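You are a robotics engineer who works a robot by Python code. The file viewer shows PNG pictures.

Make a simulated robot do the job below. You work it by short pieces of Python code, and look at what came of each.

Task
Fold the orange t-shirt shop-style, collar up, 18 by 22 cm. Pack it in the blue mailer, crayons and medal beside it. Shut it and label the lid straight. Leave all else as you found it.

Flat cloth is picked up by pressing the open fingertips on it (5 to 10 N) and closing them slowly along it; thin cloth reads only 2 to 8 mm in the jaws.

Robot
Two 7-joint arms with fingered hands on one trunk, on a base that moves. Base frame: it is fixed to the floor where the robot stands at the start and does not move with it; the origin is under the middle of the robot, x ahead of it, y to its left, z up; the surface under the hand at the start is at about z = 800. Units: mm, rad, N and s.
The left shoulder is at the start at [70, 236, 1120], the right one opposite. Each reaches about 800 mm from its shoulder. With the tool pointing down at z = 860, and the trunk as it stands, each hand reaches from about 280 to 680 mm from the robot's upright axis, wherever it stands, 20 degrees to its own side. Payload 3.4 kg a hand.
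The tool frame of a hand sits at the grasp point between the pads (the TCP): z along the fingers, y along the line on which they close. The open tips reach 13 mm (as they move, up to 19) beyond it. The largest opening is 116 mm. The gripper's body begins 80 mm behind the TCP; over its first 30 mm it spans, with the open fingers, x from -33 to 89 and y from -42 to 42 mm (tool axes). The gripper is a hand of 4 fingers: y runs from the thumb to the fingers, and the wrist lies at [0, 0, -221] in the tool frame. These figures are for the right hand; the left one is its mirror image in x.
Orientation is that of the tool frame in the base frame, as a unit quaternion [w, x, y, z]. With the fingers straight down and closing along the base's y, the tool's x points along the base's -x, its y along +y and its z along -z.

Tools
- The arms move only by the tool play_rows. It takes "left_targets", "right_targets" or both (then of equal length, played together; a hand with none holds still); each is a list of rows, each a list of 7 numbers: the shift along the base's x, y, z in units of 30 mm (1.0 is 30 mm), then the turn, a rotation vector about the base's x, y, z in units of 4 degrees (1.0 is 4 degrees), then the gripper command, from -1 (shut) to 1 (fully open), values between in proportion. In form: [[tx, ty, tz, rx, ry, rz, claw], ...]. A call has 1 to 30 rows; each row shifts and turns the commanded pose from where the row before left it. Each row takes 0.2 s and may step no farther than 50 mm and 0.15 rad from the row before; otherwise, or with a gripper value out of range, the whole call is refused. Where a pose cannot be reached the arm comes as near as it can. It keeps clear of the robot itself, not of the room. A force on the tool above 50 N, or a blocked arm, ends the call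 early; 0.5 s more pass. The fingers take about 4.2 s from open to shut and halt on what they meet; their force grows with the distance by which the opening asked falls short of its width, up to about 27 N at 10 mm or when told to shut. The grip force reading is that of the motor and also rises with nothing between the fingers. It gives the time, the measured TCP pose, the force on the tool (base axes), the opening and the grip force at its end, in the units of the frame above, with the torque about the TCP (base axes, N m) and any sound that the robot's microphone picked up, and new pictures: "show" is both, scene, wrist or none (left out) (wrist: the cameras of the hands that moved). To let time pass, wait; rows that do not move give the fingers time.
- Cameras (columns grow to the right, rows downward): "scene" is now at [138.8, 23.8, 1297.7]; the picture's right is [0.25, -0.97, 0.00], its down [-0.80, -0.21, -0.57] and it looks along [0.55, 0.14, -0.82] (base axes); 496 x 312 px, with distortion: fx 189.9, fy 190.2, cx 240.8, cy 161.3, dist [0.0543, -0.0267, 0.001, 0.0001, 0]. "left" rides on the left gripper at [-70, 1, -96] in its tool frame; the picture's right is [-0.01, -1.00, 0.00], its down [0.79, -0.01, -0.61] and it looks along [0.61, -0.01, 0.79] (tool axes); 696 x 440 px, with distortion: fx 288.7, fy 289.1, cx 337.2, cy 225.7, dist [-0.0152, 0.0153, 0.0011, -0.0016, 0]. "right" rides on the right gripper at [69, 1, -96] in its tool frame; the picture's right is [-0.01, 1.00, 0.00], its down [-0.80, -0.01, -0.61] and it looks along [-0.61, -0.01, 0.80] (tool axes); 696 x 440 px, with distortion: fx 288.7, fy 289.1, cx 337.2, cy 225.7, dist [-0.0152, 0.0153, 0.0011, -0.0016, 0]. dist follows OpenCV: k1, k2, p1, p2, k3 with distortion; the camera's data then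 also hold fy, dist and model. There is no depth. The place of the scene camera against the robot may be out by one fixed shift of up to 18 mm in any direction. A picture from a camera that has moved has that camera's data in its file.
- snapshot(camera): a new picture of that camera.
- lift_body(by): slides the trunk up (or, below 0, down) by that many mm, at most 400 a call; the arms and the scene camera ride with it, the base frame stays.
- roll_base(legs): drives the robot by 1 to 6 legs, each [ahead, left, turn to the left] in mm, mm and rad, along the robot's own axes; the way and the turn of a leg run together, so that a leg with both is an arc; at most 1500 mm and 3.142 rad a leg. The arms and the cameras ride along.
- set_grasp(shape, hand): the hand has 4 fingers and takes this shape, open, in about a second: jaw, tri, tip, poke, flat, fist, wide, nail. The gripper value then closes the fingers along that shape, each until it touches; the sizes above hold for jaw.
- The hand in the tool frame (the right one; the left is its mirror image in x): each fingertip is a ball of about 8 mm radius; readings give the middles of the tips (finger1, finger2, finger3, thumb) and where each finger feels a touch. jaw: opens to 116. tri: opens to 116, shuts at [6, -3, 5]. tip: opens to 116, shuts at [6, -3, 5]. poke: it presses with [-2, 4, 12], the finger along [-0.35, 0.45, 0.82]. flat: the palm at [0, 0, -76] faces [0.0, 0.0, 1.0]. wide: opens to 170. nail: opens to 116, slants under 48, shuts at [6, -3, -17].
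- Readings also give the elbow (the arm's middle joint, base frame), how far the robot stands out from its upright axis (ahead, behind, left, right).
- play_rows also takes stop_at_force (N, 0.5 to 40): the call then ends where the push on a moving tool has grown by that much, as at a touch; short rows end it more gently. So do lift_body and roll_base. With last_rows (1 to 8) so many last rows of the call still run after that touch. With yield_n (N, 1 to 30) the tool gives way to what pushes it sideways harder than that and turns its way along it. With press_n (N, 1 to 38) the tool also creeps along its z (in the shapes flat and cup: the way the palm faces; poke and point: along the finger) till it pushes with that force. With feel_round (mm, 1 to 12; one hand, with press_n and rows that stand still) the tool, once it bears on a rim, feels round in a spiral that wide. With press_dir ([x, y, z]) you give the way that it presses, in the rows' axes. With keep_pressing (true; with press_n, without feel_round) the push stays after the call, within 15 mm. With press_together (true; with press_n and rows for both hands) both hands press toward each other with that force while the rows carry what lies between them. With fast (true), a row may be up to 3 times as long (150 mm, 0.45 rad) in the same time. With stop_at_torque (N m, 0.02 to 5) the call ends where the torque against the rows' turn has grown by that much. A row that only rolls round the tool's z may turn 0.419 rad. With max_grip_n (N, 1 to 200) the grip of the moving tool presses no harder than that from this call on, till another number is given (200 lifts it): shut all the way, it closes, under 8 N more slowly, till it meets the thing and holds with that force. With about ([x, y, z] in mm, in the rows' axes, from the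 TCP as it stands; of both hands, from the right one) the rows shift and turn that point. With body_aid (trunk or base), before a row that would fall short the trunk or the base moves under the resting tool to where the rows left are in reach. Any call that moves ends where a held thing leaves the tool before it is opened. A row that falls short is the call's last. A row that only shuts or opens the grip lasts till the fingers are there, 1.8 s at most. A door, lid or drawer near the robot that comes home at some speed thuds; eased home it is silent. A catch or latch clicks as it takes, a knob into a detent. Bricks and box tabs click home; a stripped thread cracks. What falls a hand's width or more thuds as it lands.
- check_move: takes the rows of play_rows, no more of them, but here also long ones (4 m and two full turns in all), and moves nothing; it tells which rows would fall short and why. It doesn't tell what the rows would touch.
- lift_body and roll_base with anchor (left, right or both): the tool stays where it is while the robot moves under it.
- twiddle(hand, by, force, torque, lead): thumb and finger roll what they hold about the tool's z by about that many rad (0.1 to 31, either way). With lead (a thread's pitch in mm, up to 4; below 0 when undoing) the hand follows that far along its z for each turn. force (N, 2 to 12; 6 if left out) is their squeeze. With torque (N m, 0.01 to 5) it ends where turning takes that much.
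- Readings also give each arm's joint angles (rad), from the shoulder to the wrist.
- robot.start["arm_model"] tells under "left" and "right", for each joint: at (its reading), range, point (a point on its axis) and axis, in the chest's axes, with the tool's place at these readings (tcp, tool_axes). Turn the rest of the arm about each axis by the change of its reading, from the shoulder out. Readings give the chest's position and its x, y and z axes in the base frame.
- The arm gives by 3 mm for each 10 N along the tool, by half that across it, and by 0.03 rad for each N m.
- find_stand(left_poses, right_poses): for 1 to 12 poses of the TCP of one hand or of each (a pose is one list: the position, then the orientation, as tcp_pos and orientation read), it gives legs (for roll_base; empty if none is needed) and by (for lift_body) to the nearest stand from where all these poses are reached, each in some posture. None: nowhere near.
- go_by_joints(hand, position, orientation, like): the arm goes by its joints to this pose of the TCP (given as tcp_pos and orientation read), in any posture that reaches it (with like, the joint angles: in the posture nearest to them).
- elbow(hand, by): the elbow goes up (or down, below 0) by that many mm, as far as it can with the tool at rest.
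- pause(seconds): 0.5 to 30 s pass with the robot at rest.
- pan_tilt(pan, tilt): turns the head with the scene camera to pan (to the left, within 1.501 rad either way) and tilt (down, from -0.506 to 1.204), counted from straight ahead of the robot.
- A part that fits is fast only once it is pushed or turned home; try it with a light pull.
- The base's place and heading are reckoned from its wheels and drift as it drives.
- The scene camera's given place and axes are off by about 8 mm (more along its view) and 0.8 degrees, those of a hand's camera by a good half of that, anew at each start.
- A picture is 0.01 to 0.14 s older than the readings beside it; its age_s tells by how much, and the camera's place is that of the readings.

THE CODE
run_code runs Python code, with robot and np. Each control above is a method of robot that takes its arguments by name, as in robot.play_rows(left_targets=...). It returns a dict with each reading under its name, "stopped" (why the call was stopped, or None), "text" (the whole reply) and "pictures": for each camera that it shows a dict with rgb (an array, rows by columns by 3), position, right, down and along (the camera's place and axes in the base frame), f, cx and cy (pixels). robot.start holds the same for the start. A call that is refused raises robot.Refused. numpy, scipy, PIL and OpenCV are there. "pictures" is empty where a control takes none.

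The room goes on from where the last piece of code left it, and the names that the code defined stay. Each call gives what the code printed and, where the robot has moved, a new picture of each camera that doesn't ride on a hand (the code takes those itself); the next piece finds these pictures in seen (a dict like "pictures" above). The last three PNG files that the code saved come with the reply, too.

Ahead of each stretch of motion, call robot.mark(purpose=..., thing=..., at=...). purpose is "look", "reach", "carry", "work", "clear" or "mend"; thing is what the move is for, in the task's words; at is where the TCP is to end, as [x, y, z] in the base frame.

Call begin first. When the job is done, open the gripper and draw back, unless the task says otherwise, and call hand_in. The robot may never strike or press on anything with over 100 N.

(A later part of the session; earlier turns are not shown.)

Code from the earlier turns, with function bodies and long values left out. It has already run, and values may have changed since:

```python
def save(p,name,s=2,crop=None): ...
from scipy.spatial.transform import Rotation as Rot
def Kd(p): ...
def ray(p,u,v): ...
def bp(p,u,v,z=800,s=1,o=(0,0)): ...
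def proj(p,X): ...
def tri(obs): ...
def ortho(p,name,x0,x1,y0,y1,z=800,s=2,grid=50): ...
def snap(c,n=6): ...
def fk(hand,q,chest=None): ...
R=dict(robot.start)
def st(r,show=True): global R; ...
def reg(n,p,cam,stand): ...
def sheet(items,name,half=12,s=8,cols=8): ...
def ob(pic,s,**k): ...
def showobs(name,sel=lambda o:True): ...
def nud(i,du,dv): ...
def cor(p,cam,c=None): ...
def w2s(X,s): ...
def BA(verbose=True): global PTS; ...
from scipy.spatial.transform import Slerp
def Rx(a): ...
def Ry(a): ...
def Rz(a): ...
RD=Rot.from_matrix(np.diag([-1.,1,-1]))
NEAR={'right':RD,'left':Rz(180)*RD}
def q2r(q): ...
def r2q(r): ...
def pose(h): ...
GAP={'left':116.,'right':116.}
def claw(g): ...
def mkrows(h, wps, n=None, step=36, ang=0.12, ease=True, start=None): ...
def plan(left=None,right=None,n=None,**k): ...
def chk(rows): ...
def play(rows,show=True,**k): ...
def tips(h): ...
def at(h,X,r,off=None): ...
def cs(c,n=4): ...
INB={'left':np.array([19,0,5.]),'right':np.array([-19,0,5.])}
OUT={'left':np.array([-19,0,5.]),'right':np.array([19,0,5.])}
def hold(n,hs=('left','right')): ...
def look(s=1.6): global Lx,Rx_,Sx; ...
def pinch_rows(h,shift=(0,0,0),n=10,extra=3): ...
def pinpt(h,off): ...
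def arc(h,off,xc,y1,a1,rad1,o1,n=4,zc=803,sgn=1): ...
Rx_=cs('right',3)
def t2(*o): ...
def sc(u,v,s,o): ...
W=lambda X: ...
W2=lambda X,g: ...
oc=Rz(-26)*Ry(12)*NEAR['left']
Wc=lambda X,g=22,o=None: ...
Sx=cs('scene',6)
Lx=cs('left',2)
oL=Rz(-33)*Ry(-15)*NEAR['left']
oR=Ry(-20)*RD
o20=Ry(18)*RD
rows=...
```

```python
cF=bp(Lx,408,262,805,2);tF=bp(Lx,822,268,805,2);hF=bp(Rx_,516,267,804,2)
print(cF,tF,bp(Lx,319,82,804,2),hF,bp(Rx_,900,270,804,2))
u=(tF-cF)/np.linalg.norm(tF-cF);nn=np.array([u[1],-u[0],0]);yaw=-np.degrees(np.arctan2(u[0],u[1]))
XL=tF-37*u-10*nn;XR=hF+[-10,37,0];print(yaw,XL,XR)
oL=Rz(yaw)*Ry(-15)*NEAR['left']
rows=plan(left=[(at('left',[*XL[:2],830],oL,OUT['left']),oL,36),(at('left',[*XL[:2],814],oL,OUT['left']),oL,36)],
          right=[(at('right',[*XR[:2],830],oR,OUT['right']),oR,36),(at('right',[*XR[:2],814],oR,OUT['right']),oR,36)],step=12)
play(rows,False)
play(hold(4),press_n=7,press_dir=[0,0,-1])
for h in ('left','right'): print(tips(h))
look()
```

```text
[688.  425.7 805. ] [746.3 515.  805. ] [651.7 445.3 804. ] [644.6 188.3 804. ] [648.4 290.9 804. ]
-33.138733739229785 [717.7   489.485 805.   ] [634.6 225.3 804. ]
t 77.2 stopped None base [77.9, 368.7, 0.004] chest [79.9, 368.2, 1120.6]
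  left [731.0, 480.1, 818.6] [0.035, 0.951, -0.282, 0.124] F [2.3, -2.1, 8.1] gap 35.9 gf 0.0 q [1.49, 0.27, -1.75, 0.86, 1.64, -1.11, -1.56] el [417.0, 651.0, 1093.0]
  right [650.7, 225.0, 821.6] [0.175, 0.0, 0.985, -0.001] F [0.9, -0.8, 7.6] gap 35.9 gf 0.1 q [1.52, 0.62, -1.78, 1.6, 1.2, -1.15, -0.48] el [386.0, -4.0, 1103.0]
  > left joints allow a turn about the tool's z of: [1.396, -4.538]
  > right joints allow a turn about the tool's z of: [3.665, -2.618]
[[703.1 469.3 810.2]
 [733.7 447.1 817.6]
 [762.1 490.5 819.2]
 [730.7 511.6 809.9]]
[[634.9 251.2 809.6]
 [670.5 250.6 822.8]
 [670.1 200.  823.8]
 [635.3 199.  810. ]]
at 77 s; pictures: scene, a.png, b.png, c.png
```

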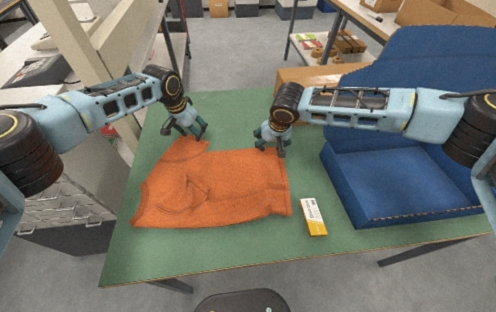

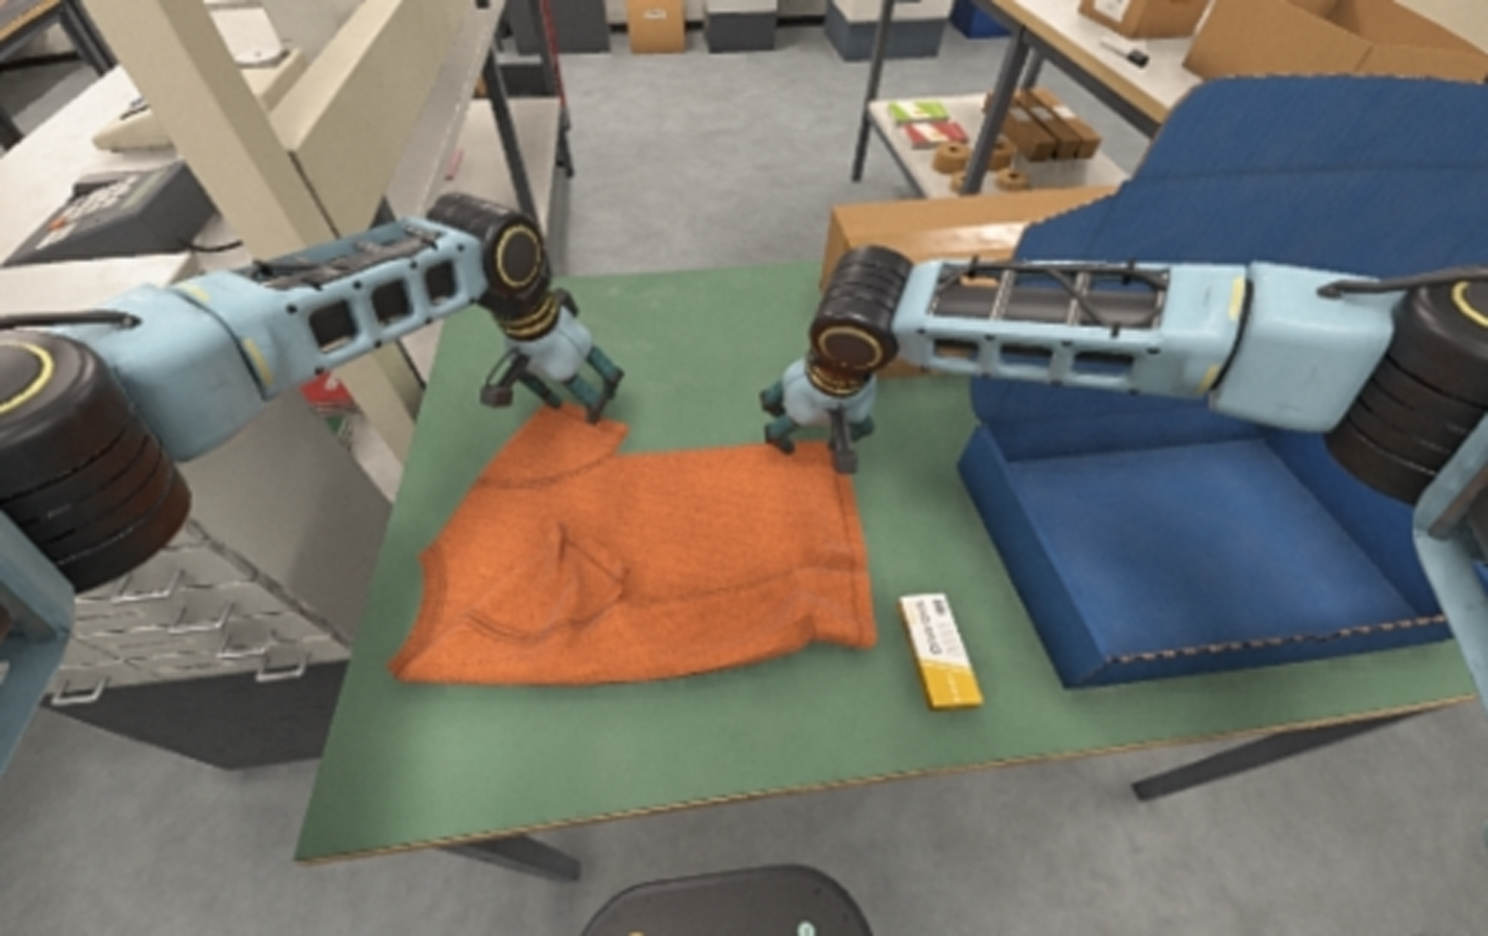

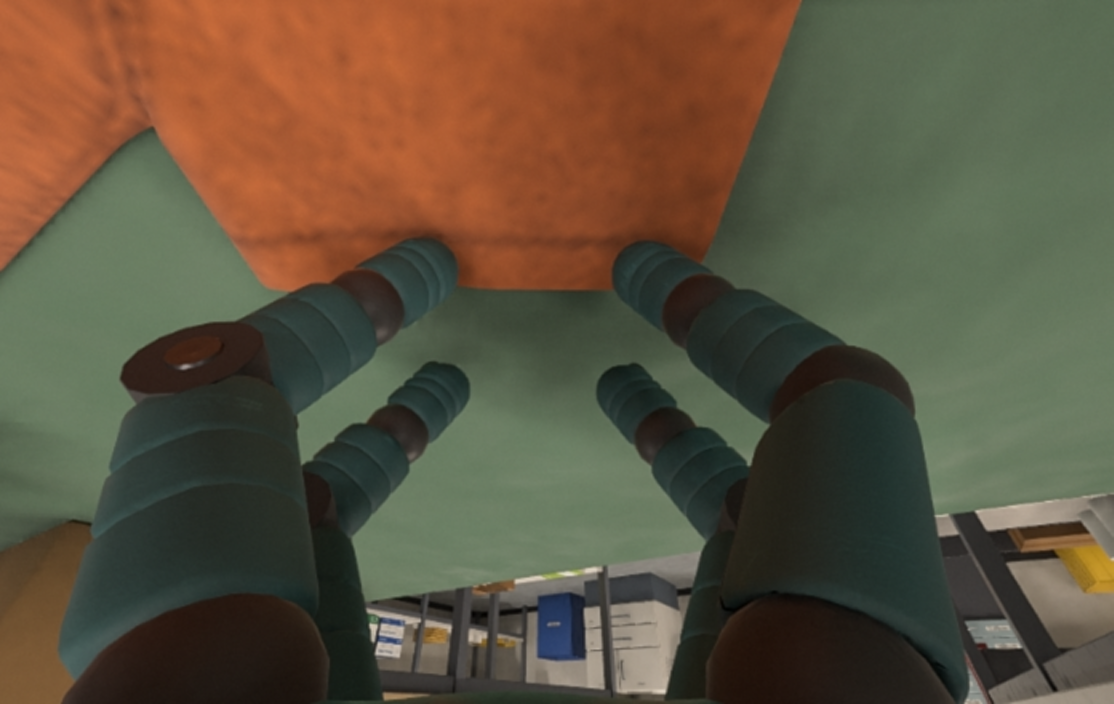

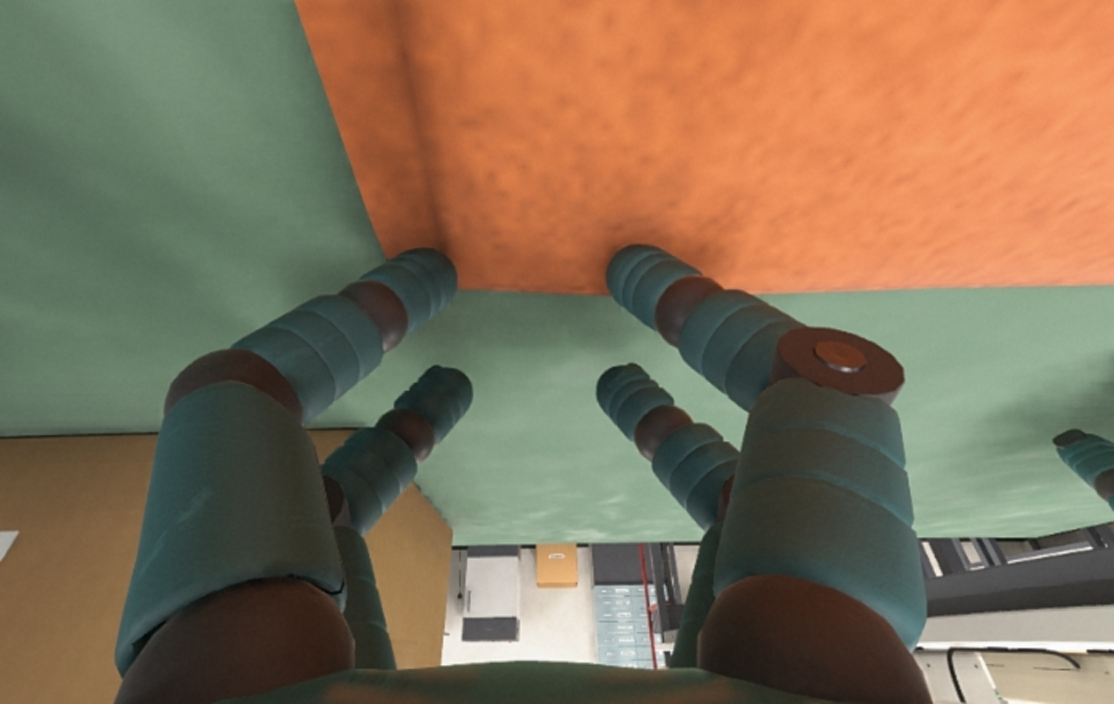

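```python
robot.mark(purpose='work',thing='orange t-shirt',at=[490,505,850])
play(dict(left_targets=pinch_rows('left',n=8,extra=2),right_targets=pinch_rows('right',(0,8,0),n=8,extra=2)),press_n=7,press_dir=[0,0,-1])
print(R['left_fingertips'],R['right_fingertips'])
La=cs('left',1);Ra=cs('right',1);save(La,'b.png',1.4);save(Ra,'c.png',1.4)
okL=abs(R['left_fingertips'][0][1]-R['left_fingertips'][3][1]);okR=abs(R['right_fingertips'][0][1]-R['right_fingertips'][3][1]);print(okL,okR)
```

```text
t 81.5 stopped None base [77.9, 368.7, 0.004] chest [80.2, 368.4, 1120.5]
  left [730.9, 481.2, 816.5] [0.035, 0.951, -0.282, 0.123] F [0.2, 1.7, 6.2] gap 11.3 gf 27.2 q [1.48, 0.27, -1.74, 0.85, 1.63, -1.11, -1.57] el [417.0, 651.0, 1092.0]
  right [650.4, 233.0, 819.4] [0.175, 0.0, 0.985, -0.002] F [0.3, -2.9, 5.4] gap 8.1 gf 27.3 q [1.52, 0.6, -1.78, 1.59, 1.19, -1.16, -0.46] el [389.0, 1.0, 1101.0]
  > left joints allow a turn about the tool's z of: [1.396, -4.538]
  > right joints allow a turn about the tool's z of: [4.363, -2.618]
[[-19.0, 4.6, 0.7], [19.3, 5.3, 1.1], [18.8, -5.9, 0.8], [-18.4, -10.1, 2.1]] [[19.2, 3.1, 0.9], [-19.1, 5.7, 2.8], [-19.3, -4.5, 0.7], [18.4, -7.3, 2.0]]
14.7 10.4
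at 82 s; pictures: scene, b.png, c.png
```

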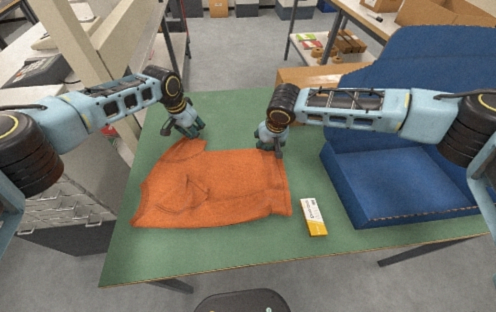

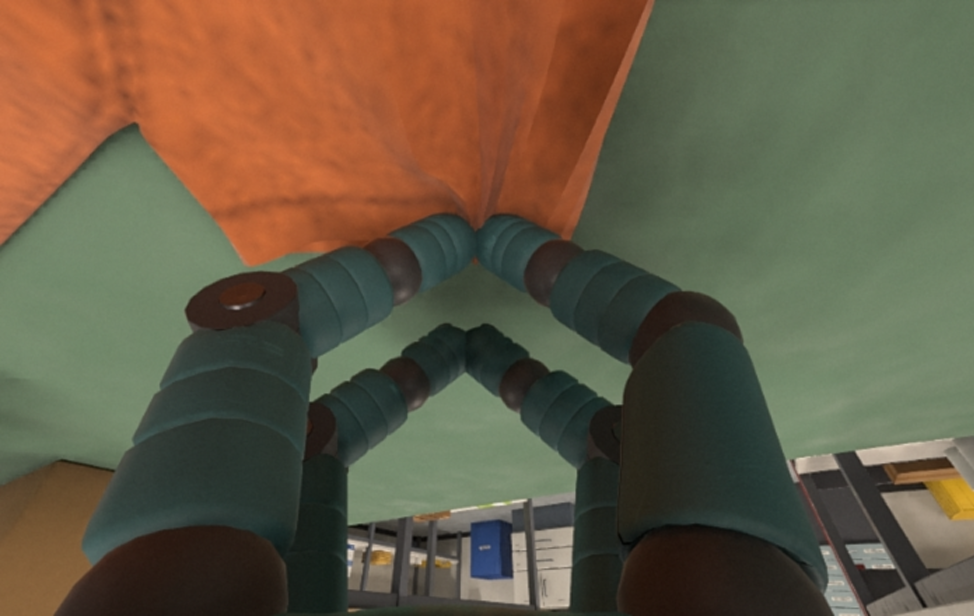

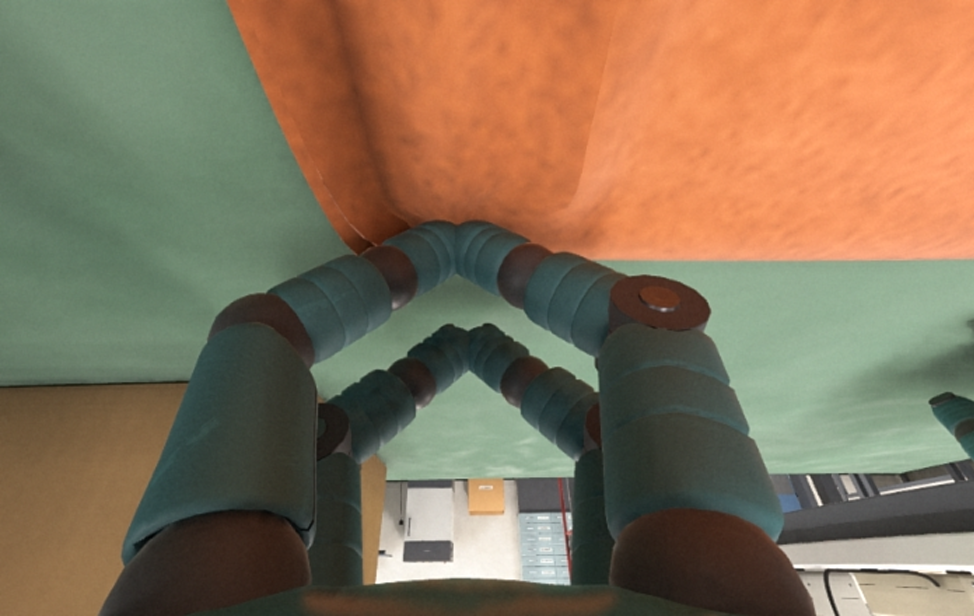

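```python
pl,rl=pose('left');pr,rr=pose('right')
play(plan(left=[(pl+[-3,2,20],)],right=[(pr+[-3,0,20],)],n=4))
print(R['left_fingertips'],R['right_fingertips'])
Lx=cs('left',2);Rx_=cs('right',2);save(Lx,'b.png',3.5,(150,40,520,280));save(Rx_,'c.png',3.5,(150,40,520,280))
```

```text
t 82.7 stopped stopped in row 4 (right hand): the held thing left the tool; the commanded pose is now the measured one base [77.9, 368.7, 0.004] chest [82.0, 368.4, 1120.5]
  left [728.2, 482.6, 831.9] [0.037, 0.951, -0.282, 0.123] F [0.7, -0.8, -1.8] gap 11.0 gf 26.7 q [1.51, 0.31, -1.74, 0.92, 1.62, -1.13, -1.53] el [416.0, 662.0, 1100.0]
  right [648.1, 233.4, 836.0] [0.175, 0.001, 0.985, 0.0] F [0.2, -0.2, 0.3] gap 1.8 gf 0.1 q [1.54, 0.62, -1.76, 1.63, 1.21, -1.19, -0.46] el [387.0, -4.0, 1108.0]
  > left joints allow a turn about the tool's z of: [1.396, -4.538]
  > right joints allow a turn about the tool's z of: [4.363, -2.618]
  > stopped in row 4 (right hand): the held thing left the tool; the commanded pose is now the measured one
[[-19.0, 4.6, 0.7], [19.3, 5.3, 1.1], [18.8, -5.9, 0.8], [-18.4, -10.1, 2.1]] [[18.6, 4.4, 3.2], [-18.9, 6.4, 3.7], [-18.4, -7.1, 4.0], [18.8, -7.8, 3.5]]
at 83 s; pictures: scene, b.png, c.png
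```

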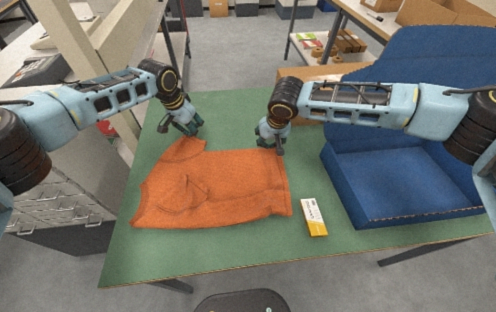

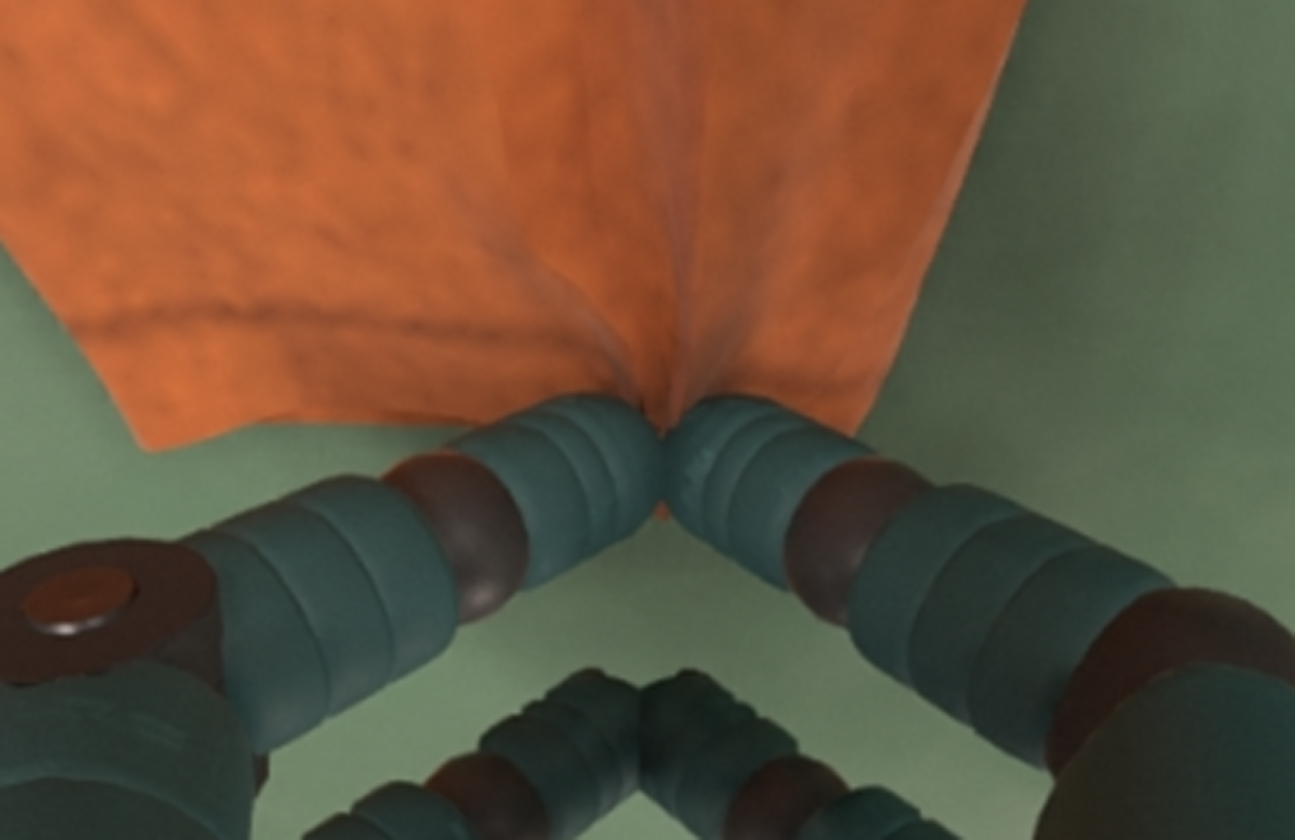

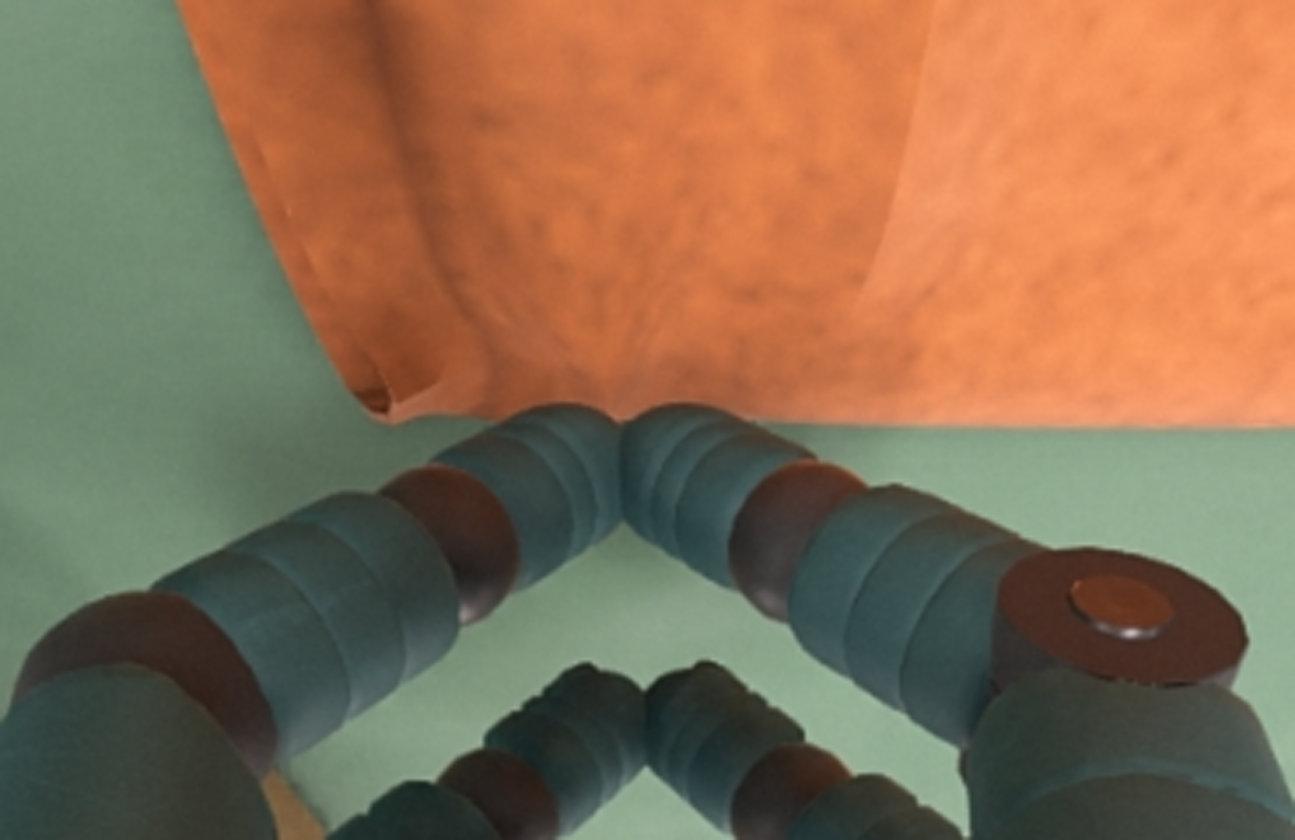

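```python
c=bp(Rx_,385,418,805,3.5,(150,40));e=bp(Rx_,1000,427,804,3.5,(150,40));print(c,e)
oR=Ry(-10)*RD;XR=np.array([e[0]-15,c[1]+44,0])
robot.mark(purpose='mend',thing='orange t-shirt',at=list(at('right',[*XR[:2],810],oR,OUT['right'])))
GAP['right']=2
play(plan(right=[(at('right',[*XR[:2],832],oR,OUT['right']),oR,48),(at('right',[*XR[:2],829],oR,OUT['right']),oR,48)],n=8,ease=False),False)
play(plan(right=[(at('right',[*XR[:2],814],oR,OUT['right']),oR,48)],n=3),False)
play(hold(4,['right']),False,press_n=7,press_dir=[0,0,-1]);print(tips('right'),R['right_force'])
Ra=cs('right',1);save(Ra,'b.png',1.6)
play(dict(right_targets=pinch_rows('right',(0,10,0),n=11,extra=2)),press_n=7,press_dir=[0,0,-1])
print(R['right_fingertips'])
Rx_=cs('right',2);save(Rx_,'c.png',3.5,(150,40,520,280));save(cs('scene',4),'a.png',3)
```

```text
[643.3 200.8 805. ] [648.4 283.8 804. ]
[[633.1 276.8 810.5]
 [670.5 276.6 815.6]
 [670.3 214.4 817.2]
 [633.8 213.3 811.2]] [0.4, -0.4, 4.8]
t 93.4 stopped None base [77.9, 368.7, 0.004] chest [81.2, 368.1, 1120.6]
  left [727.6, 482.3, 832.1] [0.037, 0.951, -0.282, 0.123] F [0.4, -0.9, -1.8] gap 11.0 gf 26.8 q [1.51, 0.31, -1.73, 0.92, 1.62, -1.13, -1.53] el [416.0, 662.0, 1100.0]
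  right [651.1, 253.6, 817.0] [0.085, 0.0, 0.996, -0.004] F [-0.1, -3.4, 7.1] gap 10.3 gf 27.1 q [1.48, 0.46, -1.71, 1.36, 1.38, -1.28, -0.62] el [405.0, 38.0, 1095.0]
  > right joints allow a turn about the tool's z of: [3.665, -2.269]
[[19.3, 6.1, 2.1], [-19.6, 5.0, 2.0], [-18.9, -3.9, 2.1], [17.5, -11.2, 3.7]]
at 93 s; pictures: scene, b.png, c.png, a.png
```

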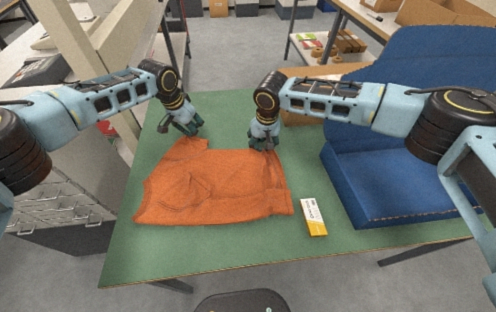

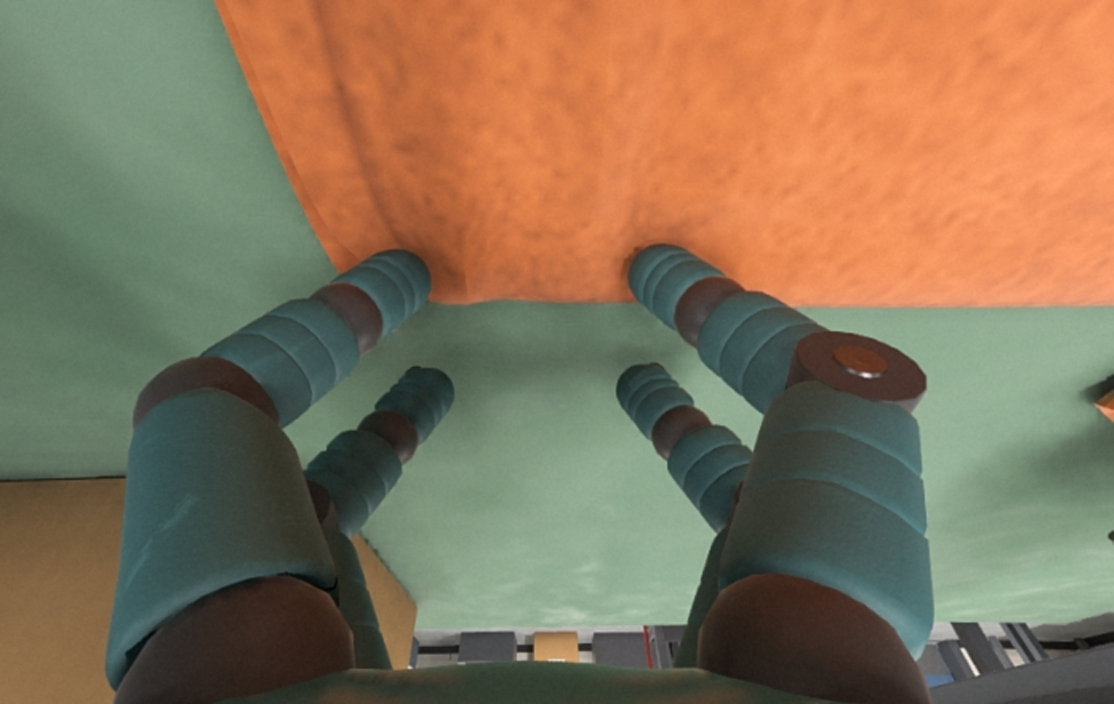

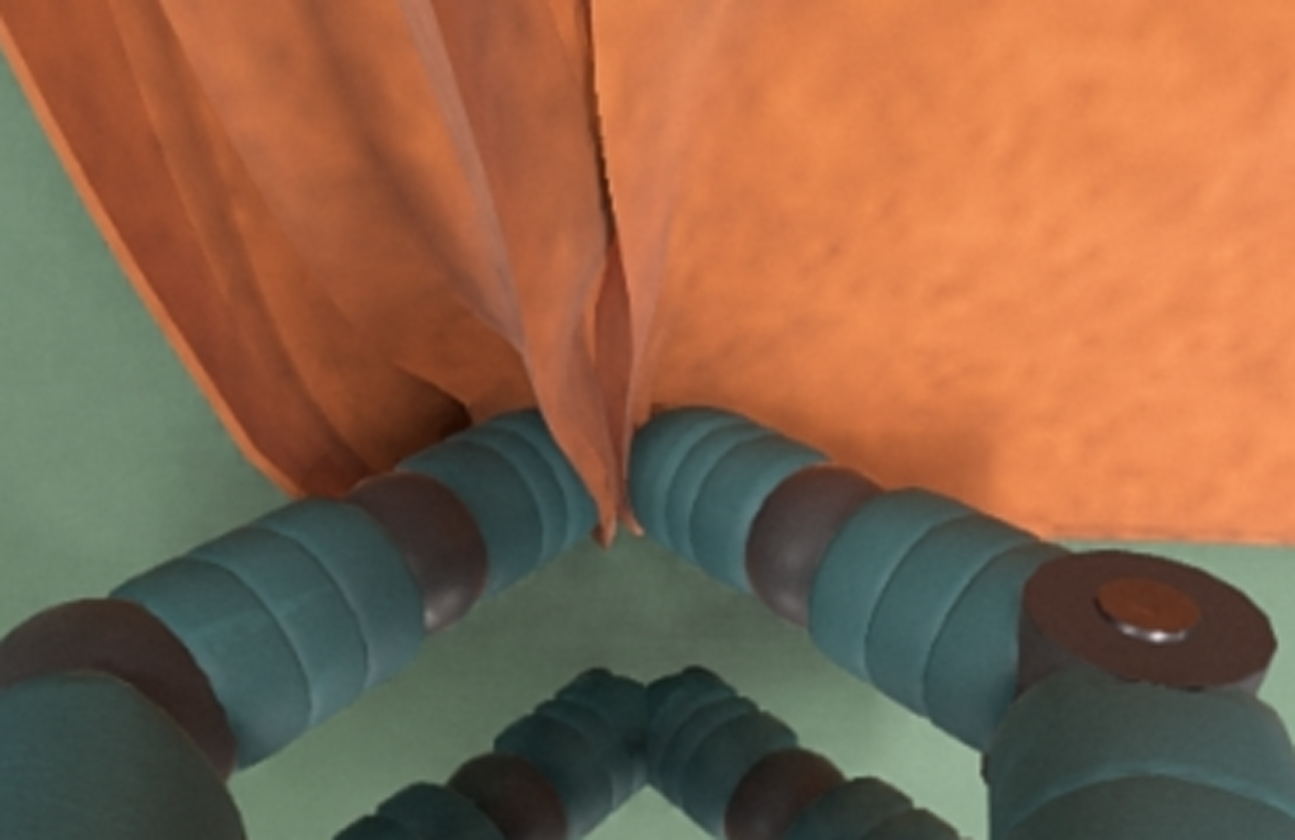

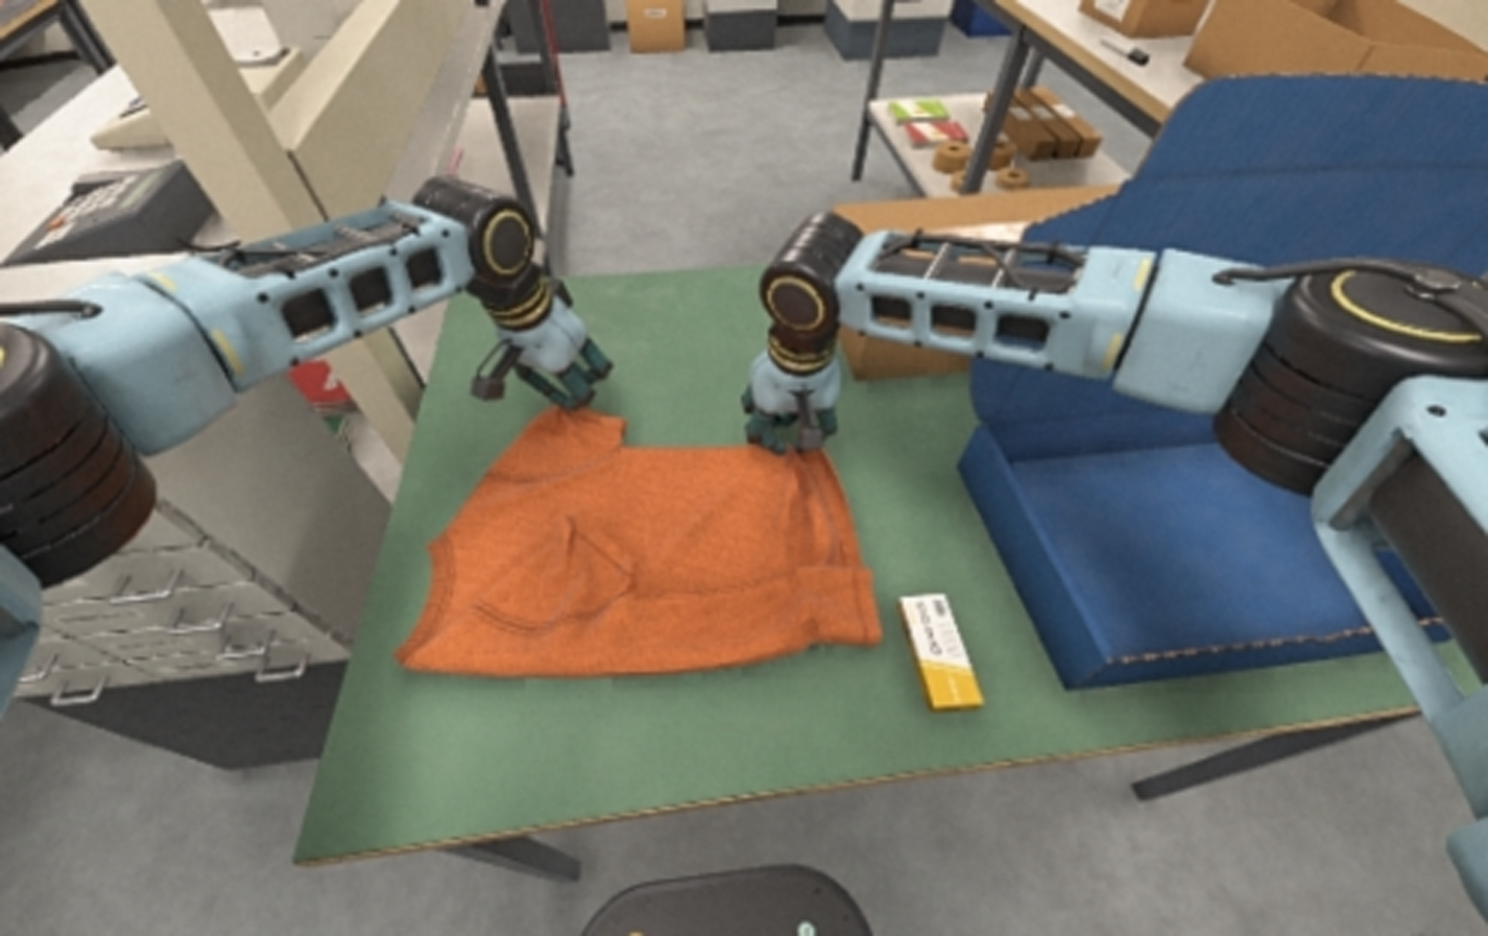

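```python
st(R)
Sx=cs('scene',8)
ortho(Sx,'a.png',330,760,150,680,s=2.2,z=807)
print(pinpt('left',OUT),pinpt('right',OUT))
```

```text
t 93.4 stopped None base [77.9, 368.7, 0.004] chest [81.2, 368.1, 1120.6]
  left [727.6, 482.3, 832.1] [0.037, 0.951, -0.282, 0.123] F [0.4, -0.9, -1.8] gap 11.0 gf 26.8 q [1.51, 0.31, -1.73, 0.92, 1.62, -1.13, -1.53] el [416.0, 662.0, 1100.0]
  right [651.1, 253.6, 817.0] [0.085, 0.0, 0.996, -0.004] F [-0.1, -3.4, 7.1] gap 10.3 gf 27.1 q [1.48, 0.46, -1.71, 1.36, 1.38, -1.28, -0.62] el [405.0, 38.0, 1095.0]
  > right joints allow a turn about the tool's z of: [3.665, -2.269]
[713.26  491.615 822.425] [633.222 253.547 808.853]
at 93 s; pictures: a.png
```

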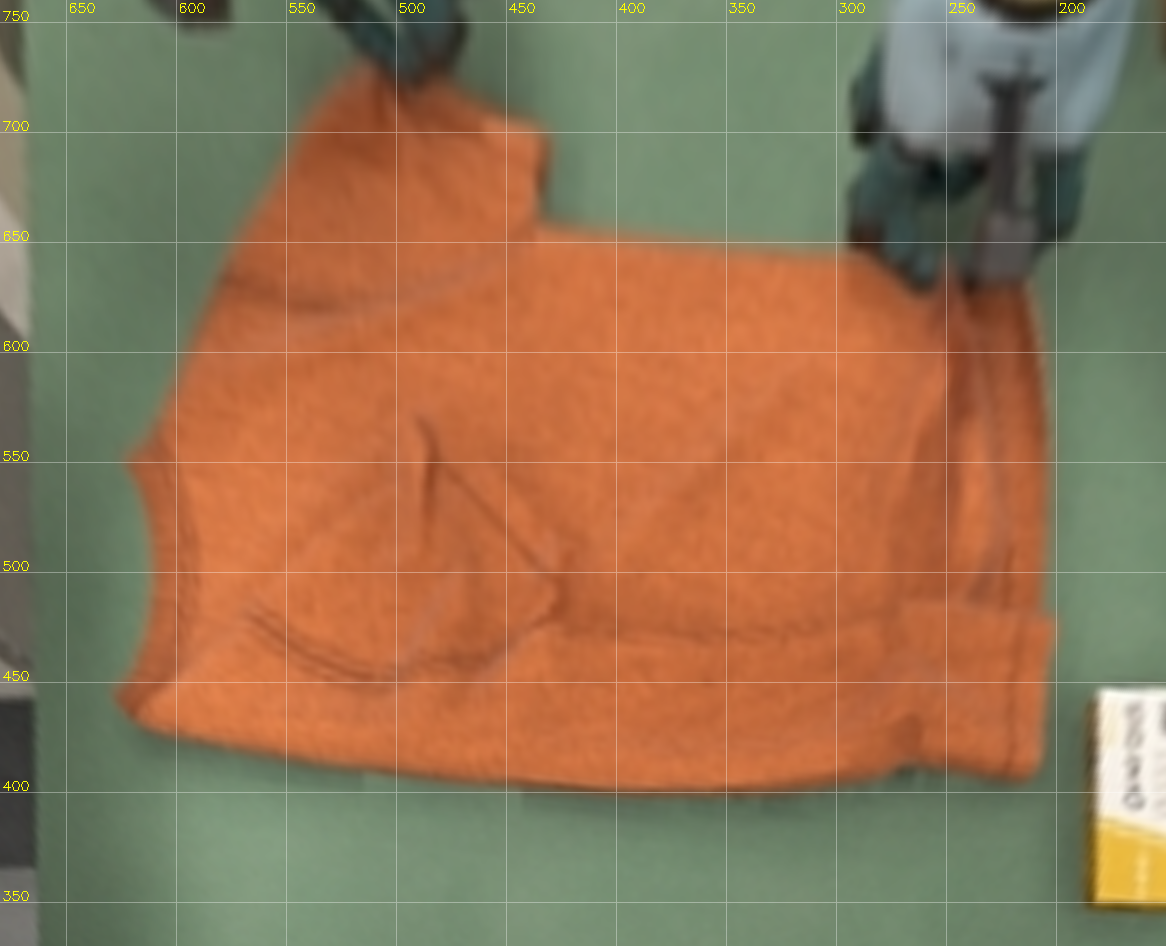

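```python
def arcw(h,off,pts,o1):
    _,o0=pose(h);X0=pinpt(h,off);sl=Slerp([0,1],Rot.concatenate([o0,o1]))
    L=np.cumsum(np.linalg.norm(np.diff(np.vstack([X0,pts]),axis=0),axis=1));L/=L[-1]
    return [(at(h,X,sl(s),off[h]),sl(s)) for X,s in zip(pts,L)]
wl=arcw('left',OUT,[[697,492,866],[650,498,903],[588,505,914],[535,511,890],[506,514,858],[497,515,838]],Rz(14)*Ry(-45)*NEAR['left'])
wr=arcw('right',OUT,[[624,254,834],[603,255,852],[576,257,860],[556,258,851],[546,258,839],[543,258,830]],Ry(-45)*RD)
rows=plan(left=wl,right=wr,step=18)
chk(rows)
robot.mark(purpose='work',thing='orange t-shirt',at=list(wl[-1][0]))
play(rows)
look()
ortho(Sx,'a.png',330,760,150,680,s=2.2,z=809)
```

```text
check 18 rows: every row is in reach
left fingertips at the last pose, as now bent (base frame): [[496.0, 510.0, 840.0], [522.0, 516.0, 867.0], [520.0, 526.0, 867.0], [494.0, 524.0, 840.0]]
right fingertips at the last pose, as now bent (base frame): [[540.0, 265.0, 830.0], [567.0, 264.0, 857.0], [567.0, 255.0, 857.0], [542.0, 248.0, 830.0]]
t 98.4 stopped None base [77.9, 368.7, 0.004] chest [80.8, 368.6, 1122.4]
  left [507.2, 517.8, 854.5] [-0.048, 0.918, 0.111, 0.379] F [-1.2, 0.4, -2.9] gap 10.8 gf 27.4 q [1.59, 0.72, -2.04, 2.4, 0.53, -1.61, 0.5] el [370.0, 766.0, 1115.0]
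  right [552.2, 259.6, 844.6] [0.384, -0.003, 0.923, 0.002] F [-1.1, 1.0, 0.6] gap 10.1 gf 26.9 q [1.47, 0.74, -1.92, 2.26, 0.43, -1.38, 0.19] el [367.0, -32.0, 1091.0]
  > left joints allow a turn about the tool's z of: [4.014, -4.189]
  > right joints allow a turn about the tool's z of: [4.363, -3.84]
at 98 s; pictures: scene, b.png, c.png, a.png
```

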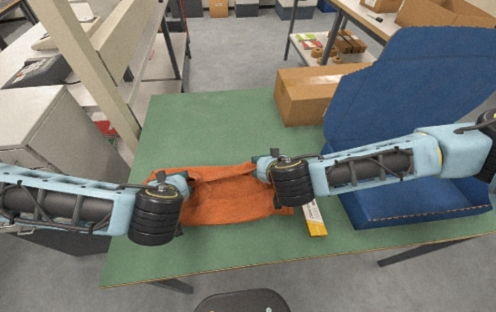

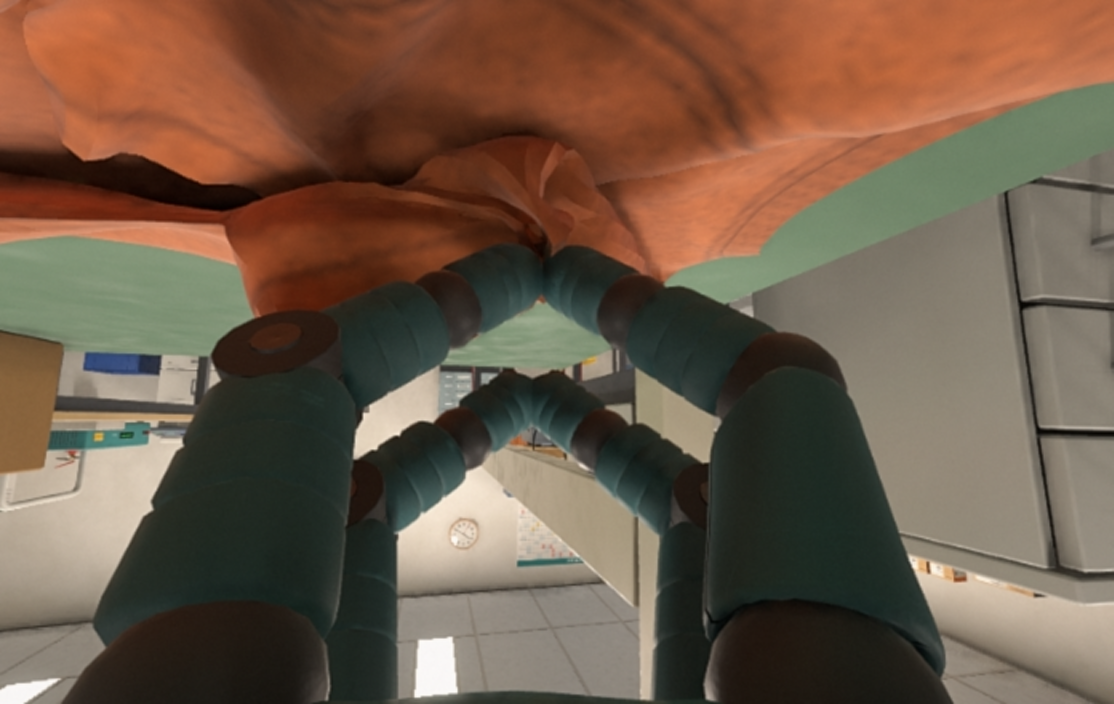

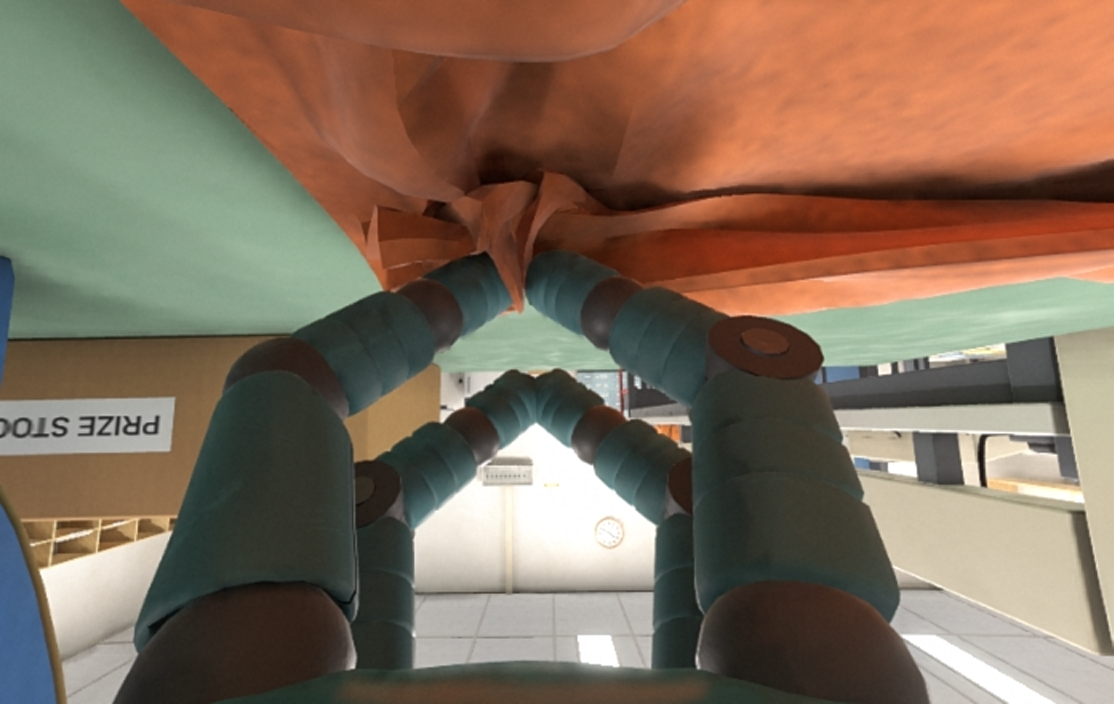

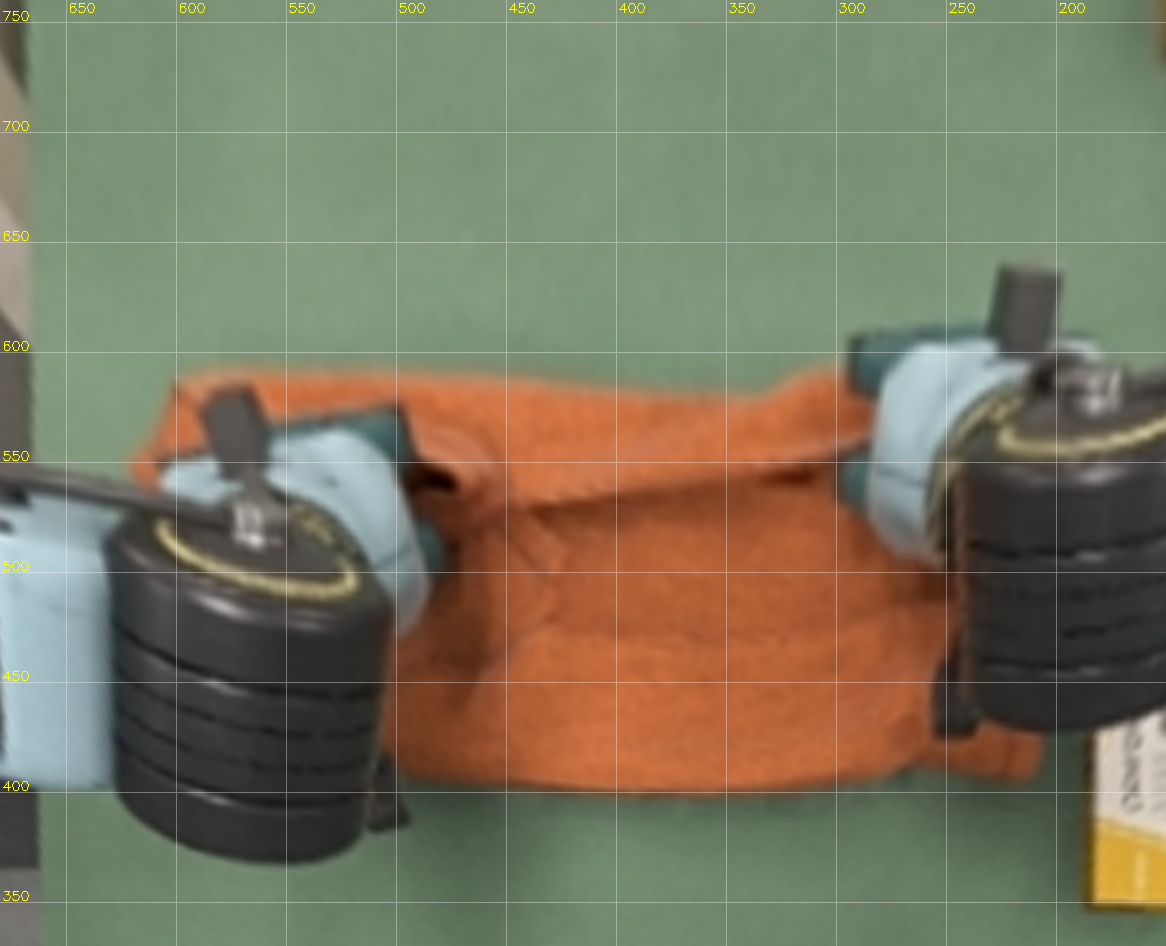

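```python
pl,rl=pose('left');pr,rr=pose('right')
robot.mark(purpose='clear',thing='orange t-shirt',at=[555,530,875])
GAP['left']=GAP['right']=0
play(plan(left=[(pl+[-3,0,-1],None,14),(pl+[-12,-2,0],None,46)],right=[(pr+[-4,-2,-1],None,14),(pr+[-12,-8,0],None,46)],n=8,ease=False),False)
oL=Rz(20)*Ry(0)*NEAR['left'];oR=Ry(0)*RD
rows=plan(left=[(pl+[-12,0,22],Rz(15)*Ry(-36)*NEAR['left'],44),([545,530,885],oL,24)],right=[(pr+[-12,-8,22],Ry(-36)*RD,44),([570,250,880],oR,30)],step=20)
chk(rows);play(rows)
look(2)
ortho(Sx,'a.png',330,760,150,680,s=2.2,z=809)
```

```text
check 8 rows: every row is in reach
left fingertips at the last pose, as now bent (base frame): [[537.0, 494.0, 880.0], [573.0, 507.0, 880.0], [551.0, 565.0, 881.0], [517.0, 553.0, 880.0]]
right fingertips at the last pose, as now bent (base frame): [[550.0, 281.0, 875.0], [588.0, 281.0, 875.0], [588.0, 219.0, 876.0], [550.0, 219.0, 875.0]]
t 102.5 stopped None base [77.9, 368.7, 0.004] chest [81.6, 368.8, 1125.0]
  left [544.6, 530.0, 884.8] [0.001, 0.984, 0.176, -0.001] F [0.1, 0.1, -0.5] gap 22.8 gf 0.1 q [1.63, 0.77, -1.69, 1.82, 1.59, -1.48, -0.18] el [363.0, 776.0, 1134.0]
  right [569.8, 250.4, 880.2] [0.003, 0.001, 1.0, 0.0] F [-0.1, -0.4, 0.6] gap 30.1 gf 0.0 q [1.58, 0.6, -1.65, 1.65, 1.57, -1.49, -0.52] el [390.0, 2.0, 1126.0]
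  > left joints allow a turn about the tool's z of: [2.793, -3.142]
  > right joints allow a turn about the tool's z of: [3.491, -2.443]
at 102 s; pictures: scene, b.png, c.png, a.png
```

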